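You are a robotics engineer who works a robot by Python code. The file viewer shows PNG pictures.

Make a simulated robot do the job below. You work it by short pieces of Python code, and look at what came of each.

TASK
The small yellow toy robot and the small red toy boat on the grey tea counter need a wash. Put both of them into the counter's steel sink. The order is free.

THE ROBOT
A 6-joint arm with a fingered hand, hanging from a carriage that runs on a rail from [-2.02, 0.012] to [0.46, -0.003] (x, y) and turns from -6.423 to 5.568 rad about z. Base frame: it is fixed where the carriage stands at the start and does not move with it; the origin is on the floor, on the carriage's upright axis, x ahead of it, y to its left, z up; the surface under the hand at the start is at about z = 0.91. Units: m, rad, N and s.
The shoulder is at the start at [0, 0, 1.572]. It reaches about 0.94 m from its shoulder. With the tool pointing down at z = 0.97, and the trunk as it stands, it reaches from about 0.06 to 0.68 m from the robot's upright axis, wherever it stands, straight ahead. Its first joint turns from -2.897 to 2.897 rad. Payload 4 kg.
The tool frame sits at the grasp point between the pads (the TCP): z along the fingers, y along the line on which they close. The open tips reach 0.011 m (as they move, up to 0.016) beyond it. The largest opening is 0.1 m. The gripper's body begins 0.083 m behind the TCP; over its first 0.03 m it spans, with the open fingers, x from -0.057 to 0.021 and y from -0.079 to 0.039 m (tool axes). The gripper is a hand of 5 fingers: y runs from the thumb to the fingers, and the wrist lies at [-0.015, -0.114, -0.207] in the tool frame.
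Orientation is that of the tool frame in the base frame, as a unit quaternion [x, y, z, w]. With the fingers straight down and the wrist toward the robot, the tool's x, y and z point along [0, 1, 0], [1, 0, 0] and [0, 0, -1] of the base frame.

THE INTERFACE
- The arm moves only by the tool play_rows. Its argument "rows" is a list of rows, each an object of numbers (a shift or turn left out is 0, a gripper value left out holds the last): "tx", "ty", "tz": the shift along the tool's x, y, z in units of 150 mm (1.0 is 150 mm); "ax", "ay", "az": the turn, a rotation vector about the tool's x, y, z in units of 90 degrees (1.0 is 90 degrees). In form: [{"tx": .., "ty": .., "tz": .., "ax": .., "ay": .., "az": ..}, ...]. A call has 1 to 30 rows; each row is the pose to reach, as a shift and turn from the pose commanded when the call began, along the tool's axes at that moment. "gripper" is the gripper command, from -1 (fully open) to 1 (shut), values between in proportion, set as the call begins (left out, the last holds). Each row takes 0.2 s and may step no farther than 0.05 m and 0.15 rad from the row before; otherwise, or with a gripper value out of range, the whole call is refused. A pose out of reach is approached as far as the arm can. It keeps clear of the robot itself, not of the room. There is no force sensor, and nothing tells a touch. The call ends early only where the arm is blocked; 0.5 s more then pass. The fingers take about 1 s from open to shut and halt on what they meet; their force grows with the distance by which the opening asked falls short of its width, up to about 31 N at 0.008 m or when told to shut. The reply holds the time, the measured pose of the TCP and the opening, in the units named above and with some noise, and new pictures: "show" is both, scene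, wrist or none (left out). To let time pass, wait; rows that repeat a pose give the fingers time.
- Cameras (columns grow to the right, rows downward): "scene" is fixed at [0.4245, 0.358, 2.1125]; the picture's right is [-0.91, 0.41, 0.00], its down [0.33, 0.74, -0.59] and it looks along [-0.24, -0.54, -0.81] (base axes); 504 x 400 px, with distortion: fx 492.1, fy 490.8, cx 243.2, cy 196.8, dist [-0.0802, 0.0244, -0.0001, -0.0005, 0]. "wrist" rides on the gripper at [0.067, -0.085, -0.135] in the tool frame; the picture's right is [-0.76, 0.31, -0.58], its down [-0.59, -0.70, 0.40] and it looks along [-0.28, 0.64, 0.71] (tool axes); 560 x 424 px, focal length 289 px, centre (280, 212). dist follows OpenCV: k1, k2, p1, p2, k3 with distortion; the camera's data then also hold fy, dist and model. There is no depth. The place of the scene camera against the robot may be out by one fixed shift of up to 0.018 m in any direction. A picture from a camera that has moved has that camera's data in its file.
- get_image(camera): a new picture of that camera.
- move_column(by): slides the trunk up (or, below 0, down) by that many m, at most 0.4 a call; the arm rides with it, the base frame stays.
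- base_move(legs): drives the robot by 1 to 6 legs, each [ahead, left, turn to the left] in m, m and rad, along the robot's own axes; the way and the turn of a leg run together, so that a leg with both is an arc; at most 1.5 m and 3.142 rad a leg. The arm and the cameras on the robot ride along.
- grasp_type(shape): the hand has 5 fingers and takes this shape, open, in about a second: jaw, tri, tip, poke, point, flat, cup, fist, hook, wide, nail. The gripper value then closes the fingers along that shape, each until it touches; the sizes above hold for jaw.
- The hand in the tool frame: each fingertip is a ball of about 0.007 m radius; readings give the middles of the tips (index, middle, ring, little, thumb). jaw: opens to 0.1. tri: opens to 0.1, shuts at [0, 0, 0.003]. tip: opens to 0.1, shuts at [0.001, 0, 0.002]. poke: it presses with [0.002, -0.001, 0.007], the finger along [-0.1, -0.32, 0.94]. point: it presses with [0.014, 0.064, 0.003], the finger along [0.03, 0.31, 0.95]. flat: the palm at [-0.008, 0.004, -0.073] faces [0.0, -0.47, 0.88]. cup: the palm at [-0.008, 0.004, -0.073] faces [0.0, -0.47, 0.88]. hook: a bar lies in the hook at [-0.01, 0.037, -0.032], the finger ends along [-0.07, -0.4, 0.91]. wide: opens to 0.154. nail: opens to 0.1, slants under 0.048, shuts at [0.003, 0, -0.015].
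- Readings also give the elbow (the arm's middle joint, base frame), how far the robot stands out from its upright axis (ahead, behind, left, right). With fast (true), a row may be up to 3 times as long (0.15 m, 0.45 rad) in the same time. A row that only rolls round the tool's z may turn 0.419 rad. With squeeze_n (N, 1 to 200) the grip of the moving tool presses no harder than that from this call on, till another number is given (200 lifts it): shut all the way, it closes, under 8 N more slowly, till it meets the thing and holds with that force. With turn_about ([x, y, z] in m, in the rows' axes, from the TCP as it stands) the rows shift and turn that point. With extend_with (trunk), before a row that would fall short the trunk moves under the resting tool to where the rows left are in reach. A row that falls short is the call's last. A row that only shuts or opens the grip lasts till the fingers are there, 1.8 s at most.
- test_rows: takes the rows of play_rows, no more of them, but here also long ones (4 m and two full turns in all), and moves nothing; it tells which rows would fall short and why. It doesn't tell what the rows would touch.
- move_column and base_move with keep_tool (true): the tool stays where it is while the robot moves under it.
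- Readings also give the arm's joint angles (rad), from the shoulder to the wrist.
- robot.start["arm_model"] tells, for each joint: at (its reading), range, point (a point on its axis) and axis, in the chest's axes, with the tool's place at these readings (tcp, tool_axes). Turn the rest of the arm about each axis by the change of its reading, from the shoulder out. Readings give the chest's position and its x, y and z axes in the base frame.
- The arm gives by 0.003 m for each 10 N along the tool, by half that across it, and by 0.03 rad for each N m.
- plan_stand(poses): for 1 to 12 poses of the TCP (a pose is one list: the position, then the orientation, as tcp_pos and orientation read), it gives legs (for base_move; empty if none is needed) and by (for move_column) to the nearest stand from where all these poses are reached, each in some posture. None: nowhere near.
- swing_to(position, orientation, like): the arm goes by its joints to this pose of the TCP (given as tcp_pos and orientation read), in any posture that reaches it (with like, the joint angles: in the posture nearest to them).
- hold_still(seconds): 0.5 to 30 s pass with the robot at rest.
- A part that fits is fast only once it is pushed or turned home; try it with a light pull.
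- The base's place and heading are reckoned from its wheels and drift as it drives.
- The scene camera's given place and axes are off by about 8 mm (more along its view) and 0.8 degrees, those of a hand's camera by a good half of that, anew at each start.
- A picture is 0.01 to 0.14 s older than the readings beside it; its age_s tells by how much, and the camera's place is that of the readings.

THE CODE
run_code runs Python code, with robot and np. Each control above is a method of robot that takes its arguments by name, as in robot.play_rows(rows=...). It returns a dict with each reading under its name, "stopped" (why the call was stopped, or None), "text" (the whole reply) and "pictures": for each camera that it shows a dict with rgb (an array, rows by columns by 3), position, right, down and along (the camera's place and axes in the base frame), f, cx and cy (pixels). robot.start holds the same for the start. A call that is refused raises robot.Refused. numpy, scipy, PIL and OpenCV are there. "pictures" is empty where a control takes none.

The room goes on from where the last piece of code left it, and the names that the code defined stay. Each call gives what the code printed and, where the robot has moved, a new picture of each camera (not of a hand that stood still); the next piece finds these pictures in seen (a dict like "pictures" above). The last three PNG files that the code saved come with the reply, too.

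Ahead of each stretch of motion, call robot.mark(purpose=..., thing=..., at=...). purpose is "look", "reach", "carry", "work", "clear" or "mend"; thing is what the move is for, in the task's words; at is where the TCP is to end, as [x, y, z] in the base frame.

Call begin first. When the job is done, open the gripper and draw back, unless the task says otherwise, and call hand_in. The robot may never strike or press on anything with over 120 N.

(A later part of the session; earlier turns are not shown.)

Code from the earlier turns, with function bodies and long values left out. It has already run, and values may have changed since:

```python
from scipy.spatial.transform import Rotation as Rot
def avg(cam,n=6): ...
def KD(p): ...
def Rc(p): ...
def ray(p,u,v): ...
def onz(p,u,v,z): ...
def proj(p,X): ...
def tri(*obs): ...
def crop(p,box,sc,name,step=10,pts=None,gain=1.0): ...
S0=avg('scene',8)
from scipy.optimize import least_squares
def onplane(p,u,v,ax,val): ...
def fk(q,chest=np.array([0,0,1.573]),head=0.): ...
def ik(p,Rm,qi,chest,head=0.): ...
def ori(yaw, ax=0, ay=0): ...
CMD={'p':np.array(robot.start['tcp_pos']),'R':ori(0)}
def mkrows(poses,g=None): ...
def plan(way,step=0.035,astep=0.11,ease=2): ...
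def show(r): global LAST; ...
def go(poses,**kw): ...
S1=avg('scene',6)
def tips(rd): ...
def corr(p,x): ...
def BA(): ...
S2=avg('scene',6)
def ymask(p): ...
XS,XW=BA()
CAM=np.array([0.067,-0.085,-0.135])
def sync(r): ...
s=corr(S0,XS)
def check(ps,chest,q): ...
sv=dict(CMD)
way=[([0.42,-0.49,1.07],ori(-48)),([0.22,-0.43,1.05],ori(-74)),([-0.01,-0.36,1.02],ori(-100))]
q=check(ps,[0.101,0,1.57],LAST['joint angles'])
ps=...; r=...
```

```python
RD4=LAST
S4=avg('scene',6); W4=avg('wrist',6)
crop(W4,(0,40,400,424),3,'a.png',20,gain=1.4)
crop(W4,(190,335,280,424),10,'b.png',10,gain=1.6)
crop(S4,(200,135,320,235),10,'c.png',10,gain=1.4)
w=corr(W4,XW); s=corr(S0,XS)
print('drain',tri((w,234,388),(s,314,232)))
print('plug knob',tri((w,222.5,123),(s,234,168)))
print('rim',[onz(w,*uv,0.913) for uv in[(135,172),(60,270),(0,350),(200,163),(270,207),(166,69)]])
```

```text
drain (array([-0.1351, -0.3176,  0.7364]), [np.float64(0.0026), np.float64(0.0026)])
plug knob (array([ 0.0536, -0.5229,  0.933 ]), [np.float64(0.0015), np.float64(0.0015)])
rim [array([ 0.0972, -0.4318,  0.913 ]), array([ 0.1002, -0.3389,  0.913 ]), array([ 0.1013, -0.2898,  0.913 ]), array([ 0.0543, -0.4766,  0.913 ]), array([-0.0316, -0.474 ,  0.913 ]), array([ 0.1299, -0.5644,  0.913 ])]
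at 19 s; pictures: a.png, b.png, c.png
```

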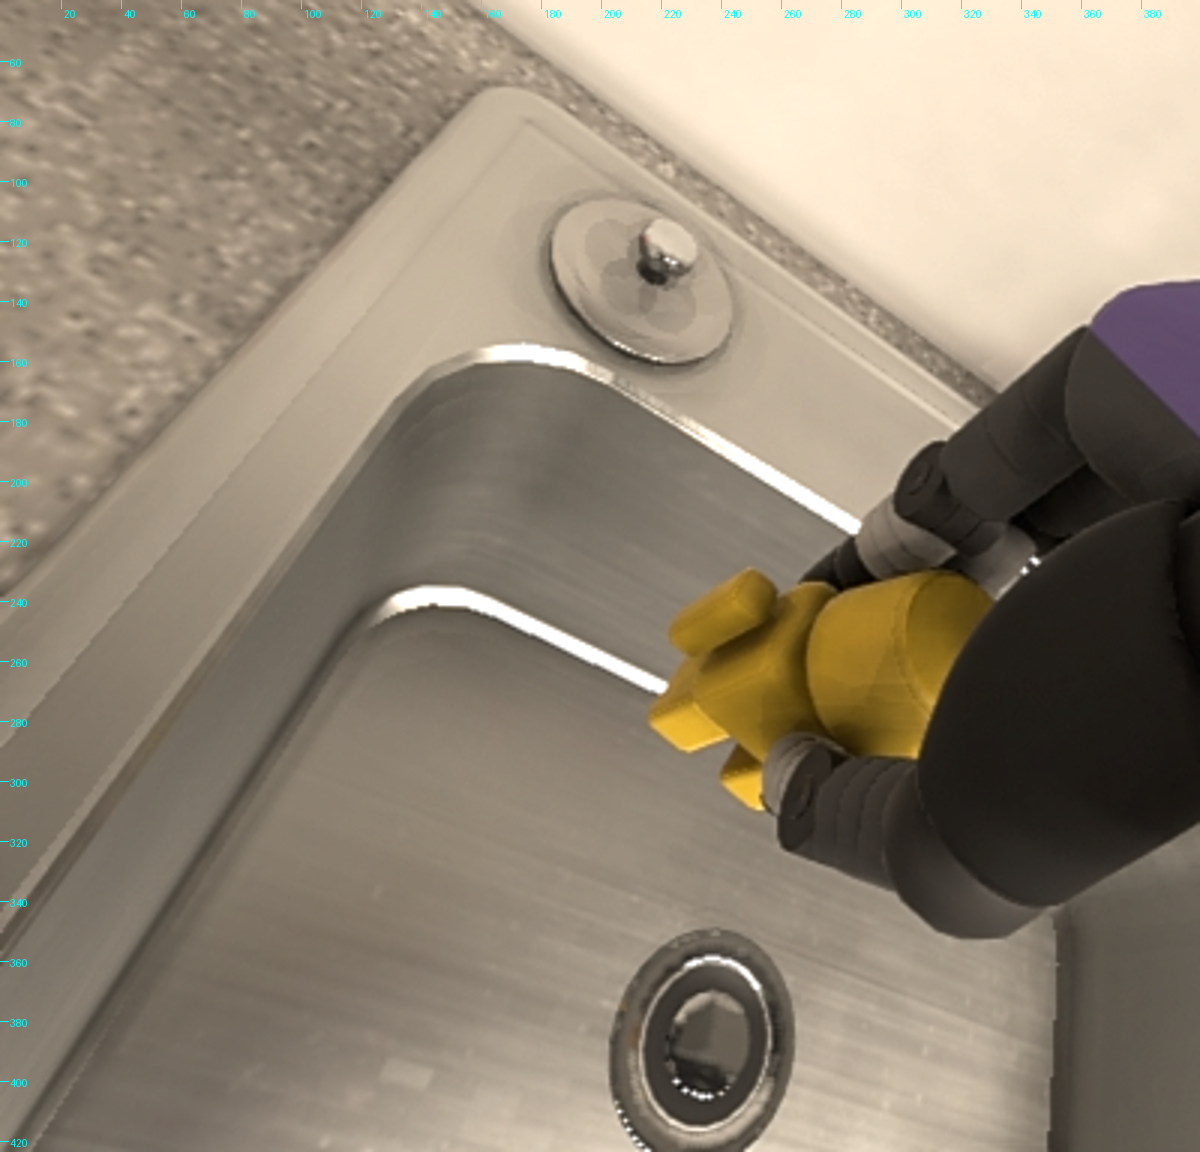

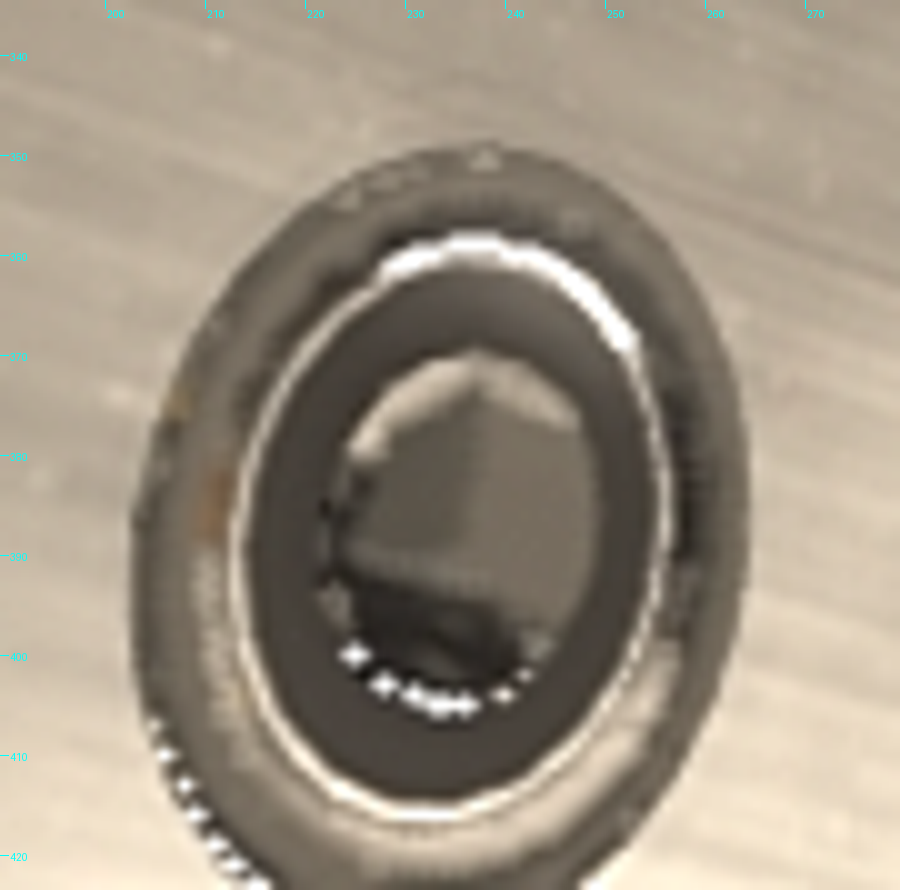

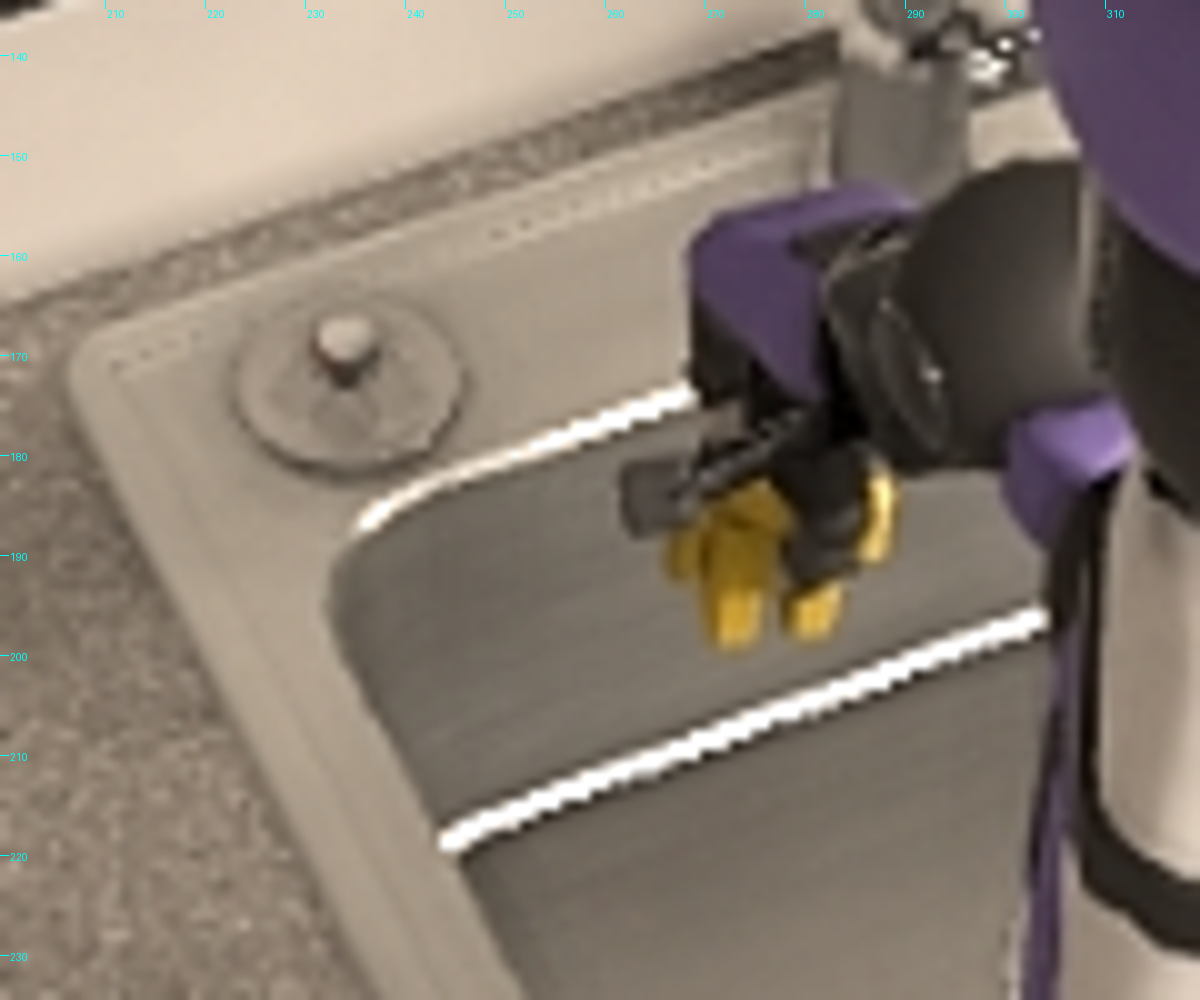

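```python
robot.mark(purpose='carry',thing='small yellow toy robot',at=[-0.018,-0.382,0.787])
ps=plan([([-0.016,-0.378,0.90],ori(-97)),([-0.018,-0.382,0.805],ori(-96))],step=0.04)
t=robot.test_rows(rows=mkrows(ps)); print(len(ps),t['text'][:200])
r=go(ps)
RD5=r; W5=avg('wrist',6); S5=avg('scene',4)
crop(W5,(240,330,420,424),6,'a.png',10,gain=1.6)
```

```text
8 every row is in reach
fingertips at the last pose, as now bent (base frame): [[-0.011, -0.398, 0.8], [-0.028, -0.394, 0.8], [-0.039, -0.361, 0.859], [-0.048, -0.363, 0.867], [-0.016, -0.361, 0.801]]
stopped None
t 20.9
tcp_pos [-0.0175, -0.3821, 0.8047]
orientation [0.999, -0.05, 0.0, -0.002]
grip_width 0.0172
shape tri
fingertips [[0.0087, 0.0131, 0.0046], [-0.0084, 0.012, 0.0035], [-0.0229, -0.0204, -0.0544], [-0.0318, -0.0171, -0.0633], [-0.001, -0.0225, 0.0029]]
joint angles [2.068, -0.042, 0.0, 1.131, -0.26, -0.469, -0.204]
elbow [0.0897, -0.0209, 1.1976]
chest position [0.1001, -0.0006, 1.5679]
robot x, y, heading [0.1044, -0.0023, -0.002]
err [ 0.0005 -0.0001 -0.0003] [ 0.2288 -0.012   0.2695]
at 21 s; pictures: scene, wrist, a.png
```

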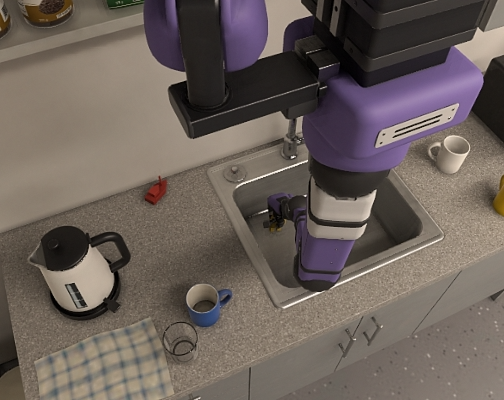

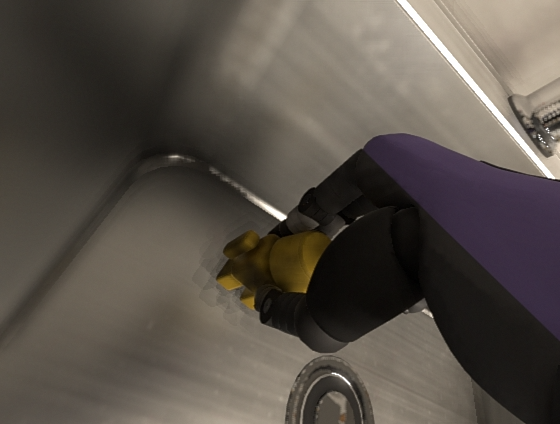

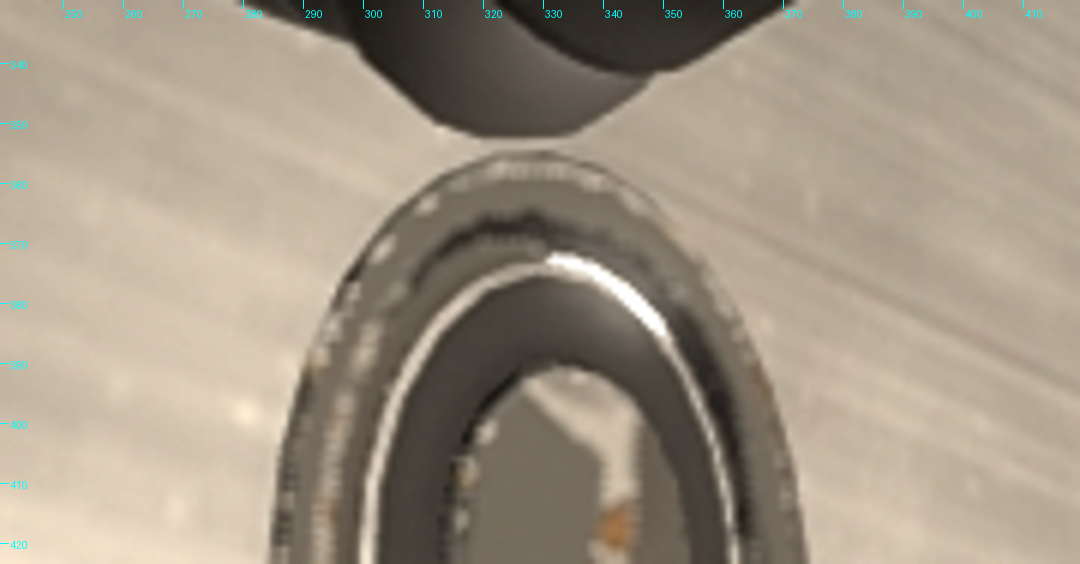

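```python
e4=[(238,348.7),(225,352),(212,364),(205,377),(202.5,393),(205,409),(213,421),(250,419),(259,407),(264.3,386),(261,367),(251,353.5)]
e5=[(327,354.5),(312,359),(300,371),(291,390),(286.5,406),(284.5,421),(341,357.5),(353,368),(364,386),(371,406),(374,421)]
w4=corr(W4,XW);w5=corr(W5,XW)
def f(x):
    return [np.linalg.norm(onz(w,*uv,x[2])[:2]-x[:2])-x[3] for w,e in((w4,e4),(w5,e5)) for uv in e]
sol=least_squares(f,[-0.137,-0.32,0.735,0.043]);print(sol.x,np.abs(sol.fun).max())
# feet in the tool frame, assuming the height at grasp
Rm=Rot.from_quat(RD5['orientation']).as_matrix()
crop(W5,(180,200,340,340),7,'a.png',10,gain=2)
```

```text
[-0.129  -0.3197  0.7449  0.0451] 0.0018017258638197628
at 21 s; pictures: a.png
```

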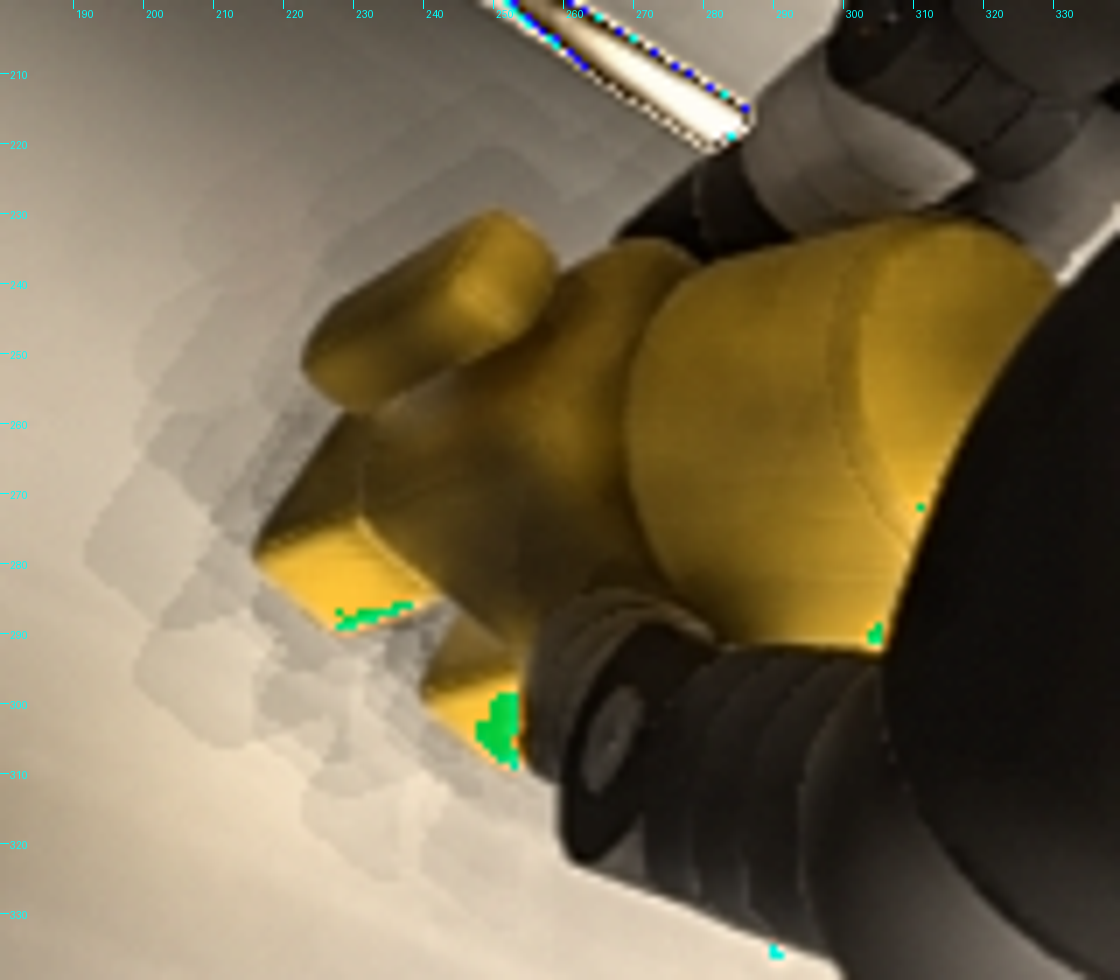

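```python
robot.mark(purpose='carry',thing='small yellow toy robot',at=[-0.018,-0.382,0.7945])
r=go([(np.array([-0.018,-0.382,0.798]),ori(-96)),(np.array([-0.018,-0.382,0.7945]),ori(-96))])
W6=avg('wrist',3); crop(W6,(180,200,340,340),7,'a.png',10,gain=1.7)
```

```text
stopped None
t 21.7
tcp_pos [-0.019, -0.3824, 0.7923]
orientation [0.999, -0.05, 0.0, -0.002]
grip_width 0.0172
shape tri
fingertips [[0.0087, 0.0131, 0.0046], [-0.0084, 0.012, 0.0035], [-0.0229, -0.0204, -0.0544], [-0.0318, -0.0171, -0.0633], [-0.001, -0.0225, 0.0029]]
joint angles [2.066, -0.019, 0.0, 1.065, -0.253, -0.426, -0.215]
elbow [0.0817, -0.0277, 1.1929]
chest position [0.1001, -0.0006, 1.5679]
robot x, y, heading [0.1044, -0.0023, -0.002]
err [-0.001  -0.0004 -0.0022] [ 0.2288 -0.012   0.2695]
at 22 s; pictures: scene, wrist, a.png
```

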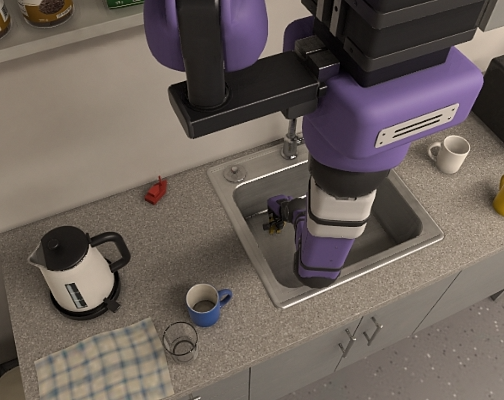

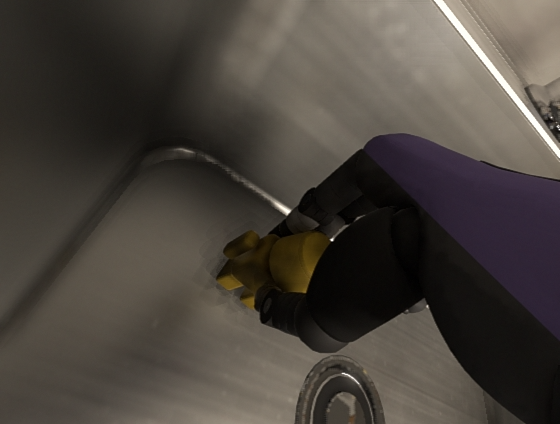

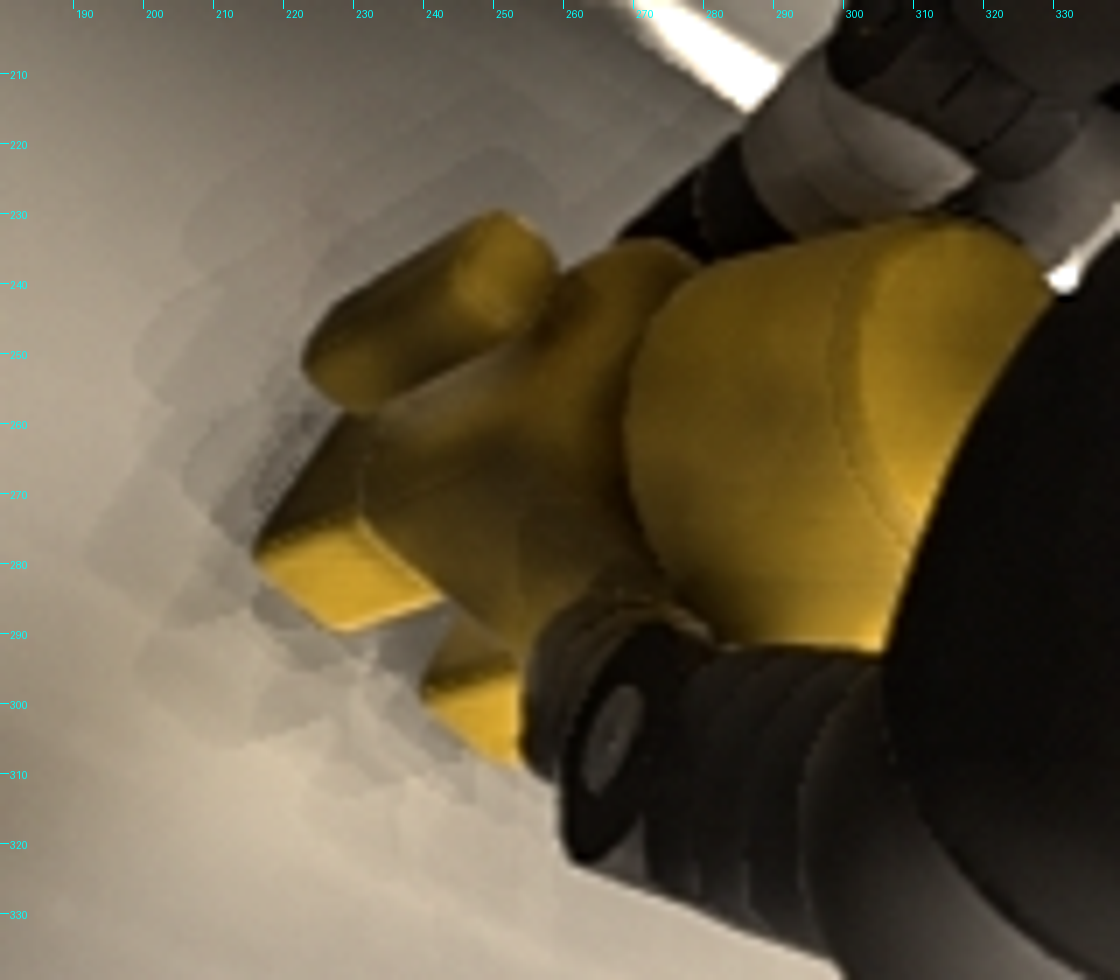

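```python
crop(S0,(294,214,334,250),25,'a.png',5,gain=1.5)
crop(W6,(280,340,400,424),9,'b.png',10,gain=1.7)
es=[(300,231.5),(303,224.5),(312.5,220.3),(322,223.5),(327.5,233),(324,241),(315,244),(305,240.5)]
s=corr(S0,XS)
for name,sets in dict(all=((w4,e4),(w5,e5),(s,es)),s5=((w5,e5),(s,es)),s4=((w4,e4),(s,es)),raw45=((W4,e4),(W5,e5))).items():
    def f(x): return [np.linalg.norm(onz(w,*uv,x[2])[:2]-x[:2])-x[3] for w,e in sets for uv in e]
    sol=least_squares(f,[-0.137,-0.32,0.735,0.043]);print(name,sol.x,np.abs(sol.fun).max())
```

```text
all [-0.1343 -0.3198  0.7384  0.046 ] 0.0044311582371829306
s5 [-0.1386 -0.3219  0.7339  0.0464] 0.003606118210731396
s4 [-0.136  -0.3197  0.7339  0.0456] 0.0031826660878605875
raw45 [-0.1342 -0.3262  0.7431  0.0459] 0.0016214436708079788
at 22 s; pictures: a.png, b.png
```

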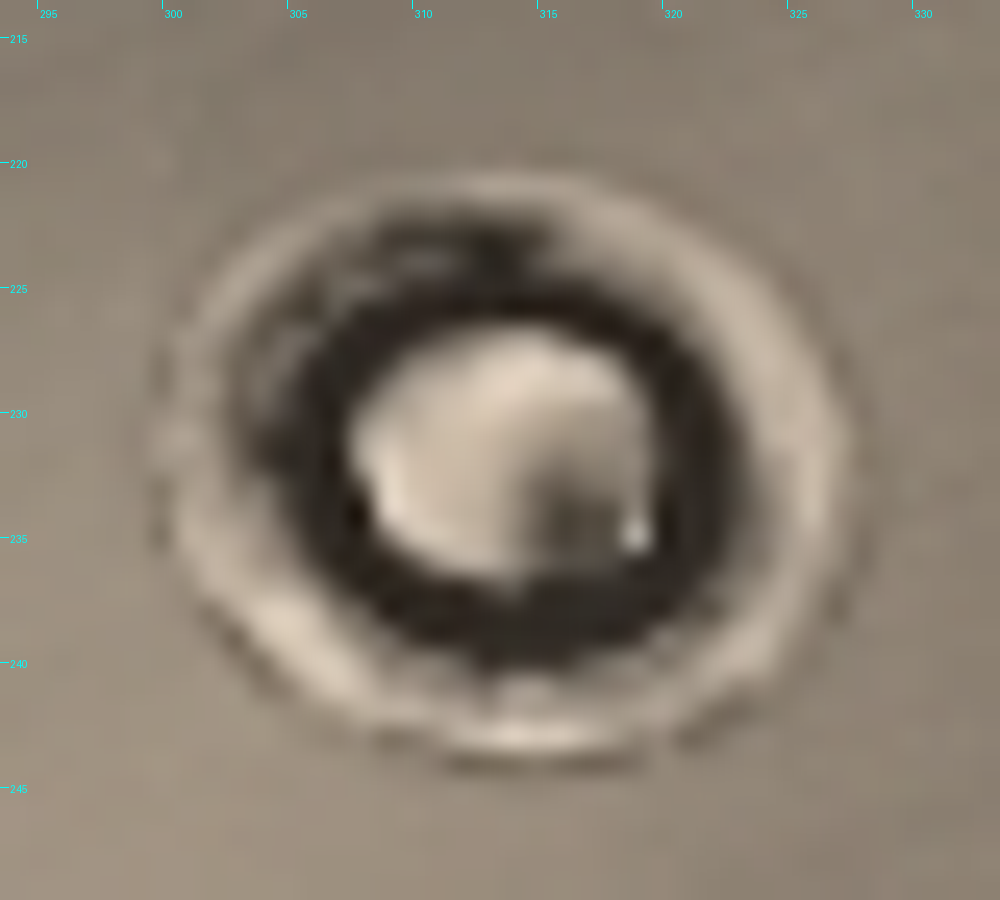

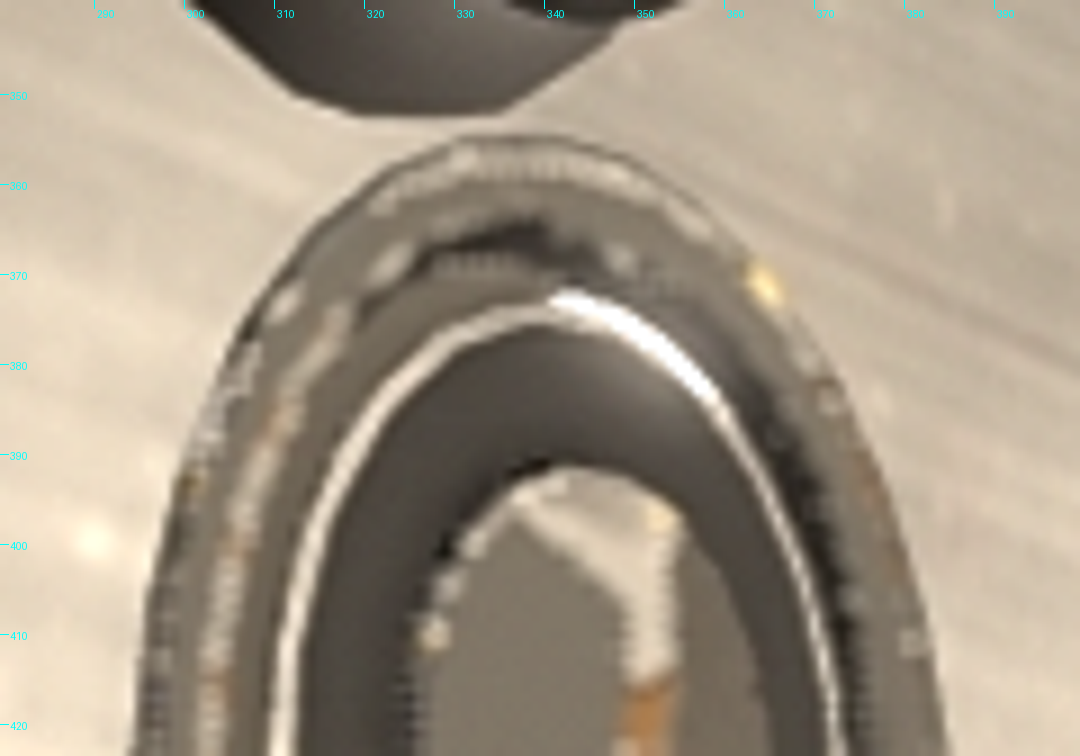

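```python
robot.mark(purpose='carry',thing='small yellow toy robot',at=[-0.018,-0.382,0.787])
r=go([(np.array([-0.018,-0.382,0.7875]),ori(-96))])
W7=avg('wrist',3); crop(W7,(180,200,340,340),7,'a.png',10,gain=1.7)
```

```text
stopped None
t 22.1
tcp_pos [-0.0176, -0.3846, 0.7898]
orientation [0.999, -0.05, 0.0, -0.002]
grip_width 0.0176
shape tri
fingertips [[0.0087, 0.0131, 0.0046], [-0.0088, 0.0101, 0.0029], [-0.0229, -0.0204, -0.0544], [-0.0318, -0.0171, -0.0633], [-0.001, -0.0225, 0.0029]]
joint angles [2.063, -0.009, 0.0, 1.038, -0.25, -0.41, -0.218]
elbow [0.0832, -0.031, 1.197]
chest position [0.1002, -0.0008, 1.5682]
robot x, y, heading [0.1044, -0.0023, -0.002]
err [ 0.0004 -0.0026  0.0023] [ 0.2288 -0.012   0.2695]
at 22 s; pictures: scene, wrist, a.png
```

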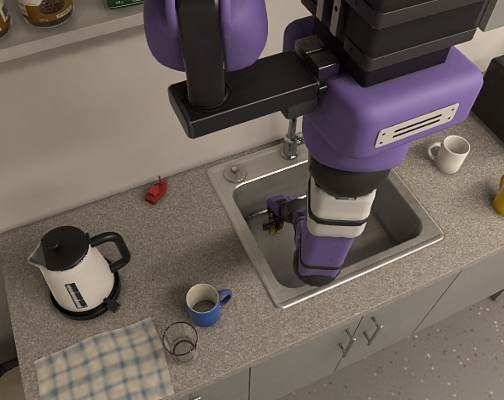

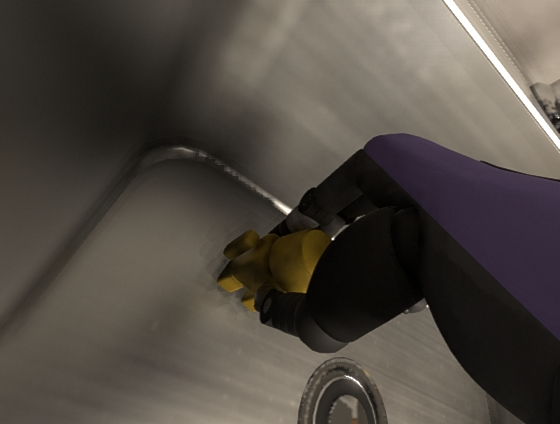

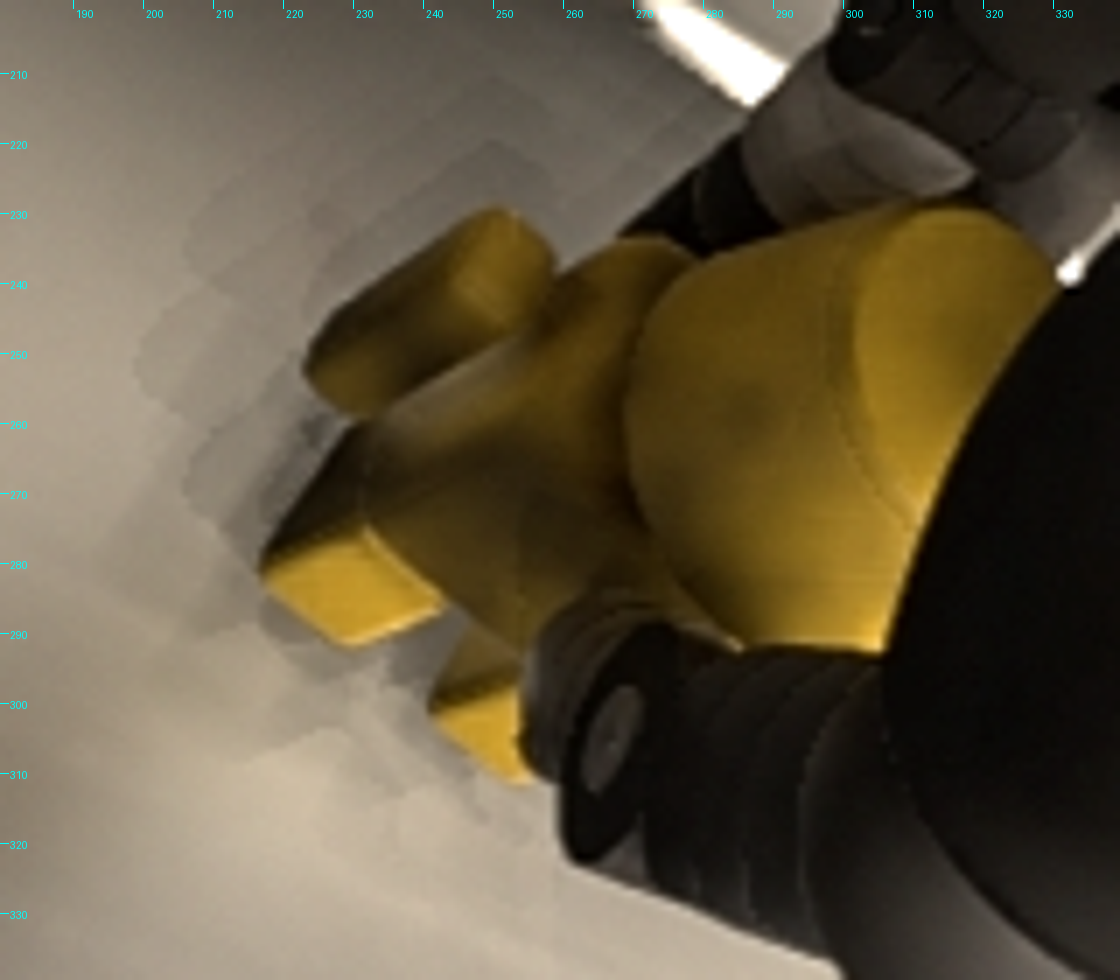

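```python
robot.mark(purpose='clear',thing='small yellow toy robot',at=[-0.018,-0.382,0.99])
r=go([(CMD['p'],CMD['R'])],gripper=-0.25)
S6=avg('scene',8); s=corr(S6,XS)
crop(S6,(135,168,180,213),22,'b.png',5,gain=1.3)
for z in (0.91,0.925):
  print(z,[ (n,onz(s,u,v,z)[:2]) for n,(u,v) in dict(sternL_top=(144,196.5),sternR_top=(154.3,201),bow_top=(165.5,179.5),shR_top=(164.5,189),sternL_bot=(144.5,200),sternR_bot=(153.5,204.5),shR_bot=(165,191.5),mast=(160.3,185)).items()])
print('wall',[onz(s,*uv,0.91) for uv in[(135,186.7),(179,172.3)]])
```

```text
stopped None
t 23.7
tcp_pos [-0.0181, -0.3822, 0.7878]
orientation [0.999, -0.05, 0.0, -0.002]
grip_width 0.0632
shape tri
fingertips [[0.0075, 0.0377, 0.0039], [-0.0093, 0.0386, 0.0027], [-0.0227, -0.0169, -0.0423], [-0.0333, -0.0154, -0.0498], [-0.0004, -0.0395, 0.0028]]
joint angles [2.063, -0.005, 0.0, 1.023, -0.25, -0.4, -0.222]
elbow [0.0836, -0.0337, 1.1958]
chest position [0.1001, -0.0006, 1.5679]
robot x, y, heading [0.1044, -0.0023, -0.002]
err [-0.0001 -0.0002  0.0003] [ 0.2288 -0.012   0.2695]
0.91 [('sternL_top', array([ 0.3339, -0.5525])), ('sternR_top', array([ 0.311, -0.524])), ('bow_top', array([ 0.2541, -0.5867])), ('shR_top', array([ 0.2688, -0.5536])), ('sternL_bot', array([ 0.3365, -0.5396])), ('sternR_bot', array([ 0.3172, -0.5129])), ('shR_bot', array([ 0.2705, -0.544 ])), ('mast', array([ 0.2754, -0.5733]))]
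0.925 [('sternL_top', array([ 0.335 , -0.5411])), ('sternR_top', array([ 0.3123, -0.513 ])), ('bow_top', array([ 0.2561, -0.5749])), ('shR_top', array([ 0.2706, -0.5422])), ('sternL_bot', array([ 0.3375, -0.5284])), ('sternR_bot', array([ 0.3184, -0.502 ])), ('shR_bot', array([ 0.2723, -0.5328])), ('mast', array([ 0.2772, -0.5616]))]
wall [array([ 0.3477, -0.5991,  0.91  ]), array([ 0.2067, -0.5961,  0.91  ])]
at 24 s; pictures: scene, wrist, b.png
```

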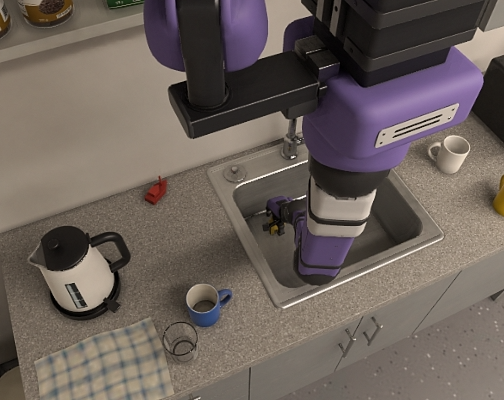

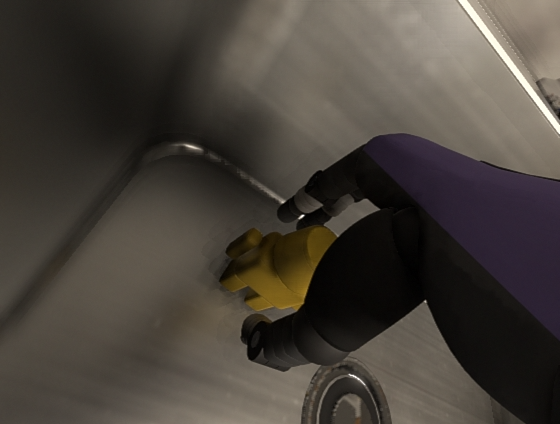

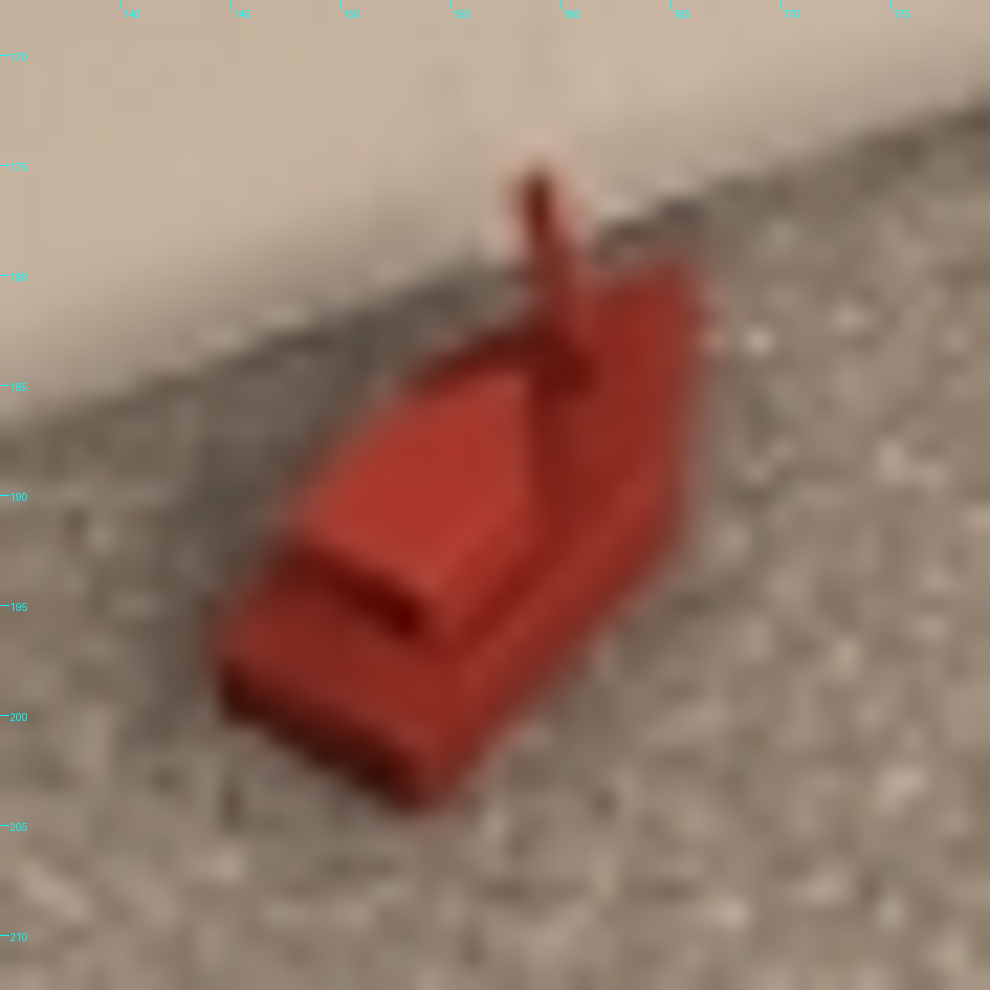

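```python
RB=ori(-55,-6,-16)
pre=np.array([0.305,-0.540,0.925])-0.095*RB[:,2]; print(pre)
ps=plan([([-0.018,-0.382,0.88],ori(-96)),([0.0,-0.385,0.975],ori(-94)),([0.14,-0.43,1.025],ori(-78,-3,-7)),(pre,RB)],step=0.044,astep=0.13)
q=check(ps,[0.1,0,1.568],LAST['joint angles'])
check([(np.array([0.305,-0.540,0.925]),RB)],[0.1,0,1.568],q)
t=robot.test_rows(rows=mkrows(ps)); print(len(ps),t['text'][:200])
if 'every row is in reach' in t['text']:
    robot.mark(purpose='reach',thing='small red toy boat',at=[0.305,-0.54,0.925])
    r=go(ps)
```

```text
[ 0.321  -0.5172  1.0158]
[-0.018 -0.382  0.801] 0.0 [ 2.06 -0.04  0.    1.11 -0.26 -0.45 -0.2 ] elbow [ 0.09 -0.02  1.2 ] w1 [-0.01 -0.2   1.04] cam [ 0.06 -0.3   0.94]
[-0.018 -0.382  0.832] 0.0 [ 2.07 -0.09  0.    1.28 -0.28 -0.56 -0.17] elbow [ 0.1  -0.    1.19] w1 [-0.01 -0.2   1.07] cam [ 0.06 -0.3   0.97]
[-0.018 -0.382  0.874] 0.0 [ 2.08 -0.14  0.    1.47 -0.31 -0.7  -0.12] elbow [0.11 0.01 1.2 ] w1 [-0.01 -0.19  1.1 ] cam [ 0.06 -0.3   1.01]
[-0.015 -0.382  0.917] 0.0 [ 2.08 -0.17  0.    1.63 -0.37 -0.83 -0.06] elbow [0.11 0.02 1.2 ] w1 [-0.01 -0.19  1.13] cam [ 0.06 -0.3   1.05]
[-0.007 -0.384  0.959] 0.0 [ 2.08 -0.19  0.    1.78 -0.44 -0.94  0.01] elbow [0.12 0.03 1.2 ] w1 [-0.01 -0.19  1.16] cam [ 0.07 -0.3   1.09]
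[ 0.018 -0.39   0.991] 0.0 [ 2.01 -0.19  0.    1.89 -0.47 -1.03  0.07] elbow [0.12 0.03 1.2 ] w1 [ 0.01 -0.2   1.19] cam [ 0.09 -0.31  1.13]
[ 0.055 -0.401  1.009] 0.0 [ 1.86 -0.2   0.    1.94 -0.34 -1.06  0.02] elbow [0.11 0.04 1.2 ] w1 [ 0.04 -0.21  1.2 ] cam [ 0.12 -0.31  1.14]
[ 0.094 -0.414  1.02 ] 0.0 [ 1.68 -0.19  0.    1.96 -0.16 -1.08 -0.08] elbow [0.1  0.03 1.2 ] w1 [ 0.08 -0.22  1.21] cam [ 0.16 -0.32  1.15]
[ 0.134 -0.428  1.025] 0.0 [ 1.5  -0.17  0.    1.94  0.02 -1.07 -0.19] elbow [0.1  0.02 1.2 ] w1 [ 0.12 -0.23  1.21] cam [ 0.2  -0.32  1.15]
[ 0.173 -0.443  1.025] 0.0 [ 1.37 -0.12  0.    1.89  0.14 -1.05 -0.27] elbow [0.1  0.01 1.2 ] w1 [ 0.15 -0.24  1.21] cam [ 0.23 -0.33  1.14]
[ 0.212 -0.461  1.024] 0.0 [ 1.26 -0.06  0.    1.82  0.21 -1.02 -0.33] elbow [ 0.1  -0.01  1.2 ] w1 [ 0.18 -0.26  1.21] cam [ 0.26 -0.34  1.14]
[ 0.251 -0.479  1.023] 0.0 [ 1.19  0.01  0.    1.74  0.23 -0.98 -0.38] elbow [ 0.12 -0.04  1.2 ] w1 [ 0.21 -0.27  1.2 ] cam [ 0.29 -0.35  1.13]
[ 0.288 -0.499  1.02 ] 0.0 [ 1.13  0.08  0.    1.64  0.22 -0.94 -0.41] elbow [ 0.13 -0.06  1.2 ] w1 [ 0.24 -0.29  1.2 ] cam [ 0.32 -0.37  1.13]
[ 0.312 -0.512  1.017] 0.0 [ 1.11  0.13  0.    1.56  0.21 -0.9  -0.42] elbow [ 0.14 -0.08  1.21] w1 [ 0.25 -0.3   1.2 ] cam [ 0.34 -0.38  1.12]
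[ 0.321 -0.517  1.016] 0.0 [ 1.1   0.15  0.    1.53  0.2  -0.89 -0.43] elbow [ 0.14 -0.08  1.21] w1 [ 0.26 -0.31  1.2 ] cam [ 0.35 -0.38  1.12]
[ 0.305 -0.54   0.925] 0.0 [ 1.17  0.23  0.    1.14  0.09 -0.58 -0.37] elbow [ 0.15 -0.11  1.22] w1 [ 0.24 -0.33  1.13] cam [ 0.33 -0.4   1.03]
15 every row is in reach
fingertips at the last pose, as now bent (base frame): [[0.348, -0.545, 1.013], [0.335, -0.554, 1.019], [0.299, -0.506, 1.06], [0.293, -0.51, 1.071], [0.297, -0.487, 1.009]]
stopped None
t 27.2
tcp_pos [0.3204, -0.5177, 1.0144]
orientation [0.945, 0.291, -0.117, 0.092]
grip_width 0.0632
shape tri
fingertips [[0.0075, 0.0377, 0.0039], [-0.0093, 0.0386, 0.0027], [-0.0237, -0.0157, -0.041], [-0.0332, -0.0165, -0.0488], [-0.0004, -0.0395, 0.0028]]
joint angles [1.1, 0.15, 0.0, 1.529, 0.194, -0.881, -0.424]
elbow [0.1443, -0.0843, 1.2074]
chest position [0.1, -0.0006, 1.5679]
robot x, y, heading [0.1044, -0.0023, -0.002]
err [-0.0006 -0.0005 -0.0014] [-0.0813 -0.0117  0.0834]
at 27 s; pictures: scene, wrist
```

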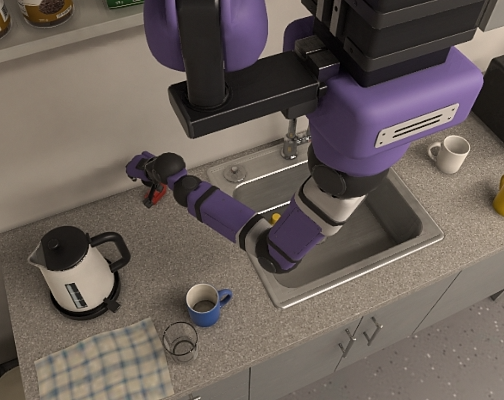

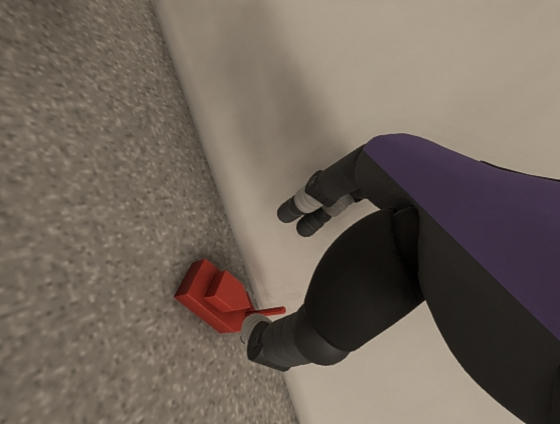

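```python
RD8=LAST; W8=avg('wrist',8); S8=avg('scene',6)
crop(W8,(168,250,292,345),11,'a.png',5,gain=1.6)
crop(S8,(115,140,200,215),13,'b.png',5,gain=1.5,pts=proj(corr(S8,XS),tips(RD8)))
w=corr(W8,XW)
print('wall',[onz(w,*uv,0.91) for uv in[(152,0),(187,130),(222,235),(300,420)]])
```

```text
wall [array([ 0.6075, -0.6026,  0.91  ]), array([ 0.4603, -0.5868,  0.91  ]), array([ 0.35  , -0.5835,  0.91  ]), array([ 0.1469, -0.599 ,  0.91  ])]
at 27 s; pictures: a.png, b.png
```

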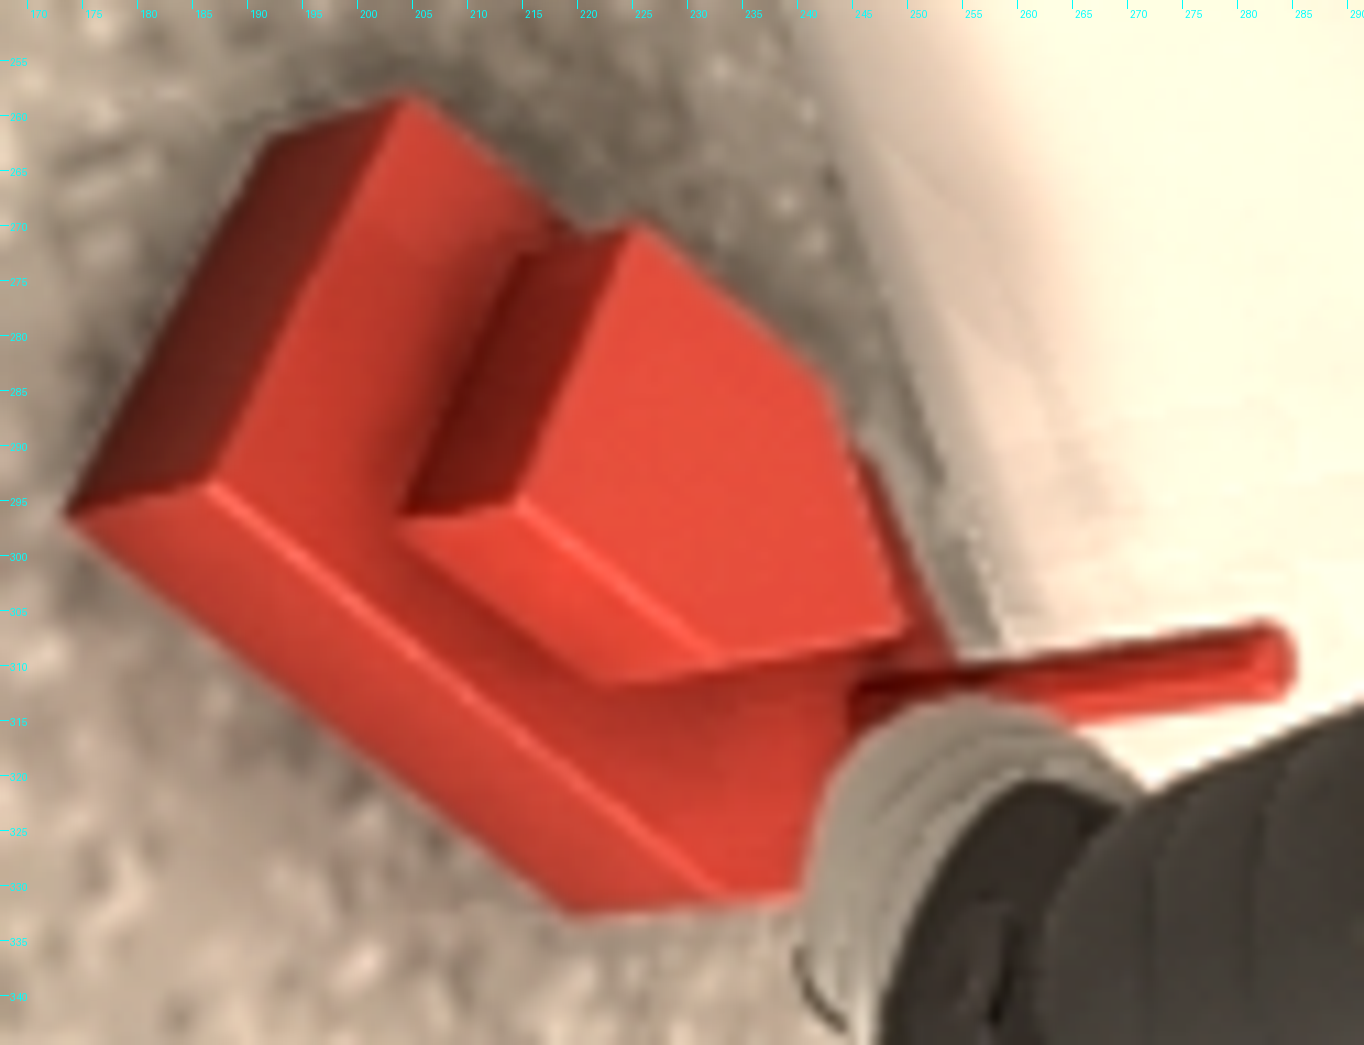

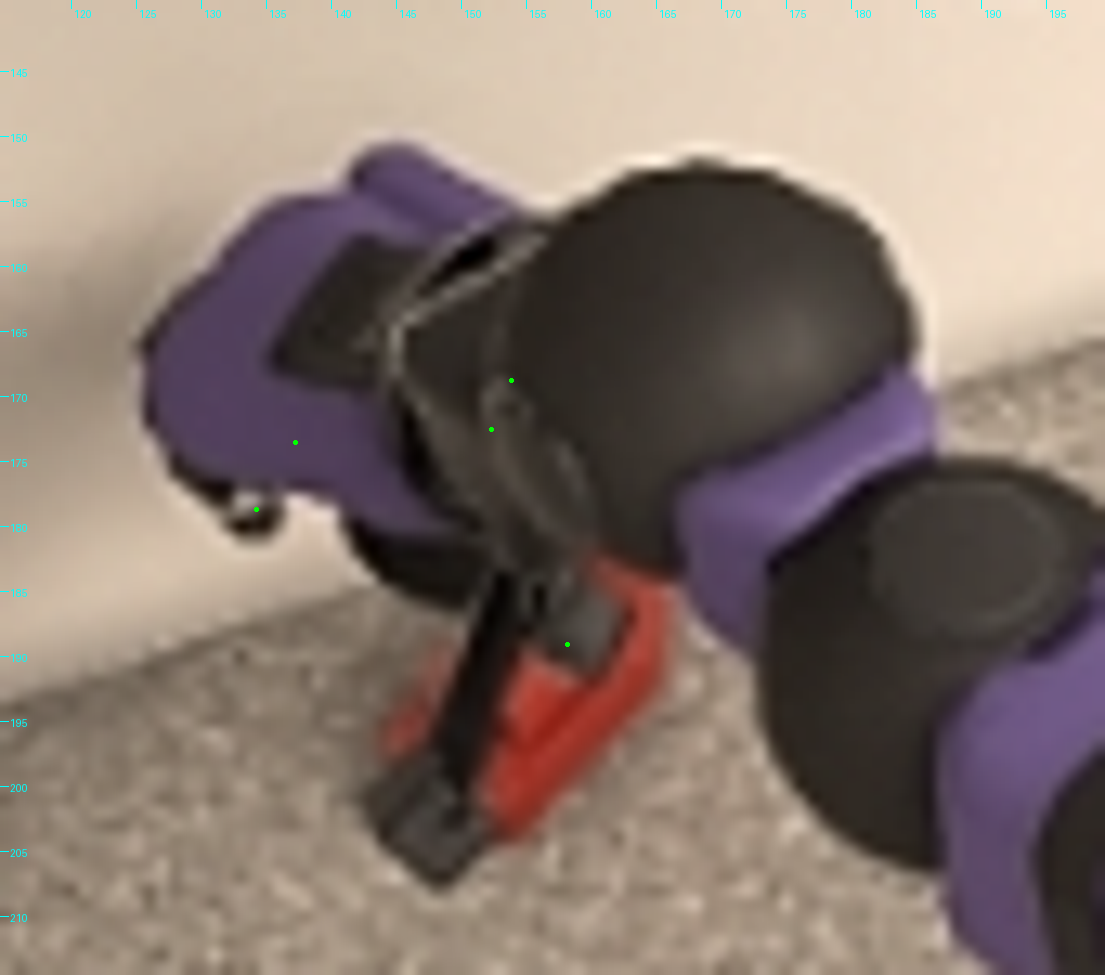

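```python
w=corr(W8,XW); s=corr(S6,XS)
bot={'sternL':(191.5,262.3),'sternR':(173.3,296.2),'shR':(219,332.8)}; top={'sternL':(204.5,258),'sternR':(186.3,293.5),'shR':(233,331)}
def height(uv0,uv1,z0):
    B=onz(w,*uv0,z0); zs=np.arange(z0,z0+.1,.0002); e=np.linalg.norm(proj(w,[[B[0],B[1],z] for z in zs])-uv1,axis=1); return B,zs[e.argmin()],e.min()
for n in bot: print(n,height(bot[n],top[n],0.91))
B={n:onz(w,*bot[n],0.91) for n in bot}
ax=B['sternR']-B['shR']; print('axis',np.degrees(np.arctan2(ax[1],ax[0])),np.linalg.norm(ax),'width',np.linalg.norm(B['sternL']-B['sternR']),np.degrees(np.arctan2(*(B['sternL']-B['sternR'])[1::-1])))
print('cabin',height((204,296.5),(214.5,295.5),0.925),height((214.5,273),(225,269.7),0.925),height((222,312),(233,310),0.925))
print('mast',height((246,315),(283,309.5),0.925))
print('tri',tri((w,283,309.5),(s,158.7,175.7)),tri((w,186.3,293.5),(s,154.3,201)),tri((w,204.5,258),(s,144,196.5)),tri((w,214.5,295.5),(s,153.7,194.3)),tri((w,173.3,296.2),(s,153.5,204.5)))
crop(W8,(130,0,330,424),3,'a.png',20,gain=1.3,pts=proj(w,[[x,-0.6,0.91] for x in np.arange(0.1,0.65,0.02)]))
```

```text
sternL (array([ 0.3366, -0.539 ,  0.91  ]), np.float64(0.9271999999999981), np.float64(0.11177120689444825))
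sternR (array([ 0.3177, -0.5127,  0.91  ]), np.float64(0.9263999999999982), np.float64(0.3028912095631466))
shR (array([ 0.272 , -0.5414,  0.91  ]), np.float64(0.9271999999999981), np.float64(0.4132982700273888))
axis 32.14828116940088 0.053989008919485375 width 0.032431824313120326 -54.35813524018167
cabin (array([ 0.3087, -0.5277,  0.925 ]), np.float64(0.9371999999999987), np.float64(1.177546576668521)) (array([ 0.3217, -0.5456,  0.925 ]), np.float64(0.9379999999999986), np.float64(0.4495917646832804)) (array([ 0.2901, -0.5393,  0.925 ]), np.float64(0.9379999999999986), np.float64(0.27982940850002636))
mast (array([ 0.2756, -0.5632,  0.925 ]), np.float64(0.9665999999999955), np.float64(0.3750120325500555))
tri (array([ 0.2752, -0.565 ,  0.9653]), [np.float64(0.0), np.float64(0.0)]) (array([ 0.3065, -0.5618,  0.8576]), [np.float64(0.0005), np.float64(0.0005)]) (array([ 0.336 , -0.5385,  0.9281]), [np.float64(0.0008), np.float64(0.0008)]) (array([ 0.3071, -0.5302,  0.934 ]), [np.float64(0.0), np.float64(0.0)]) (array([ 0.3171, -0.5147,  0.9072]), [np.float64(0.0002), np.float64(0.0002)])
at 27 s; pictures: a.png
```

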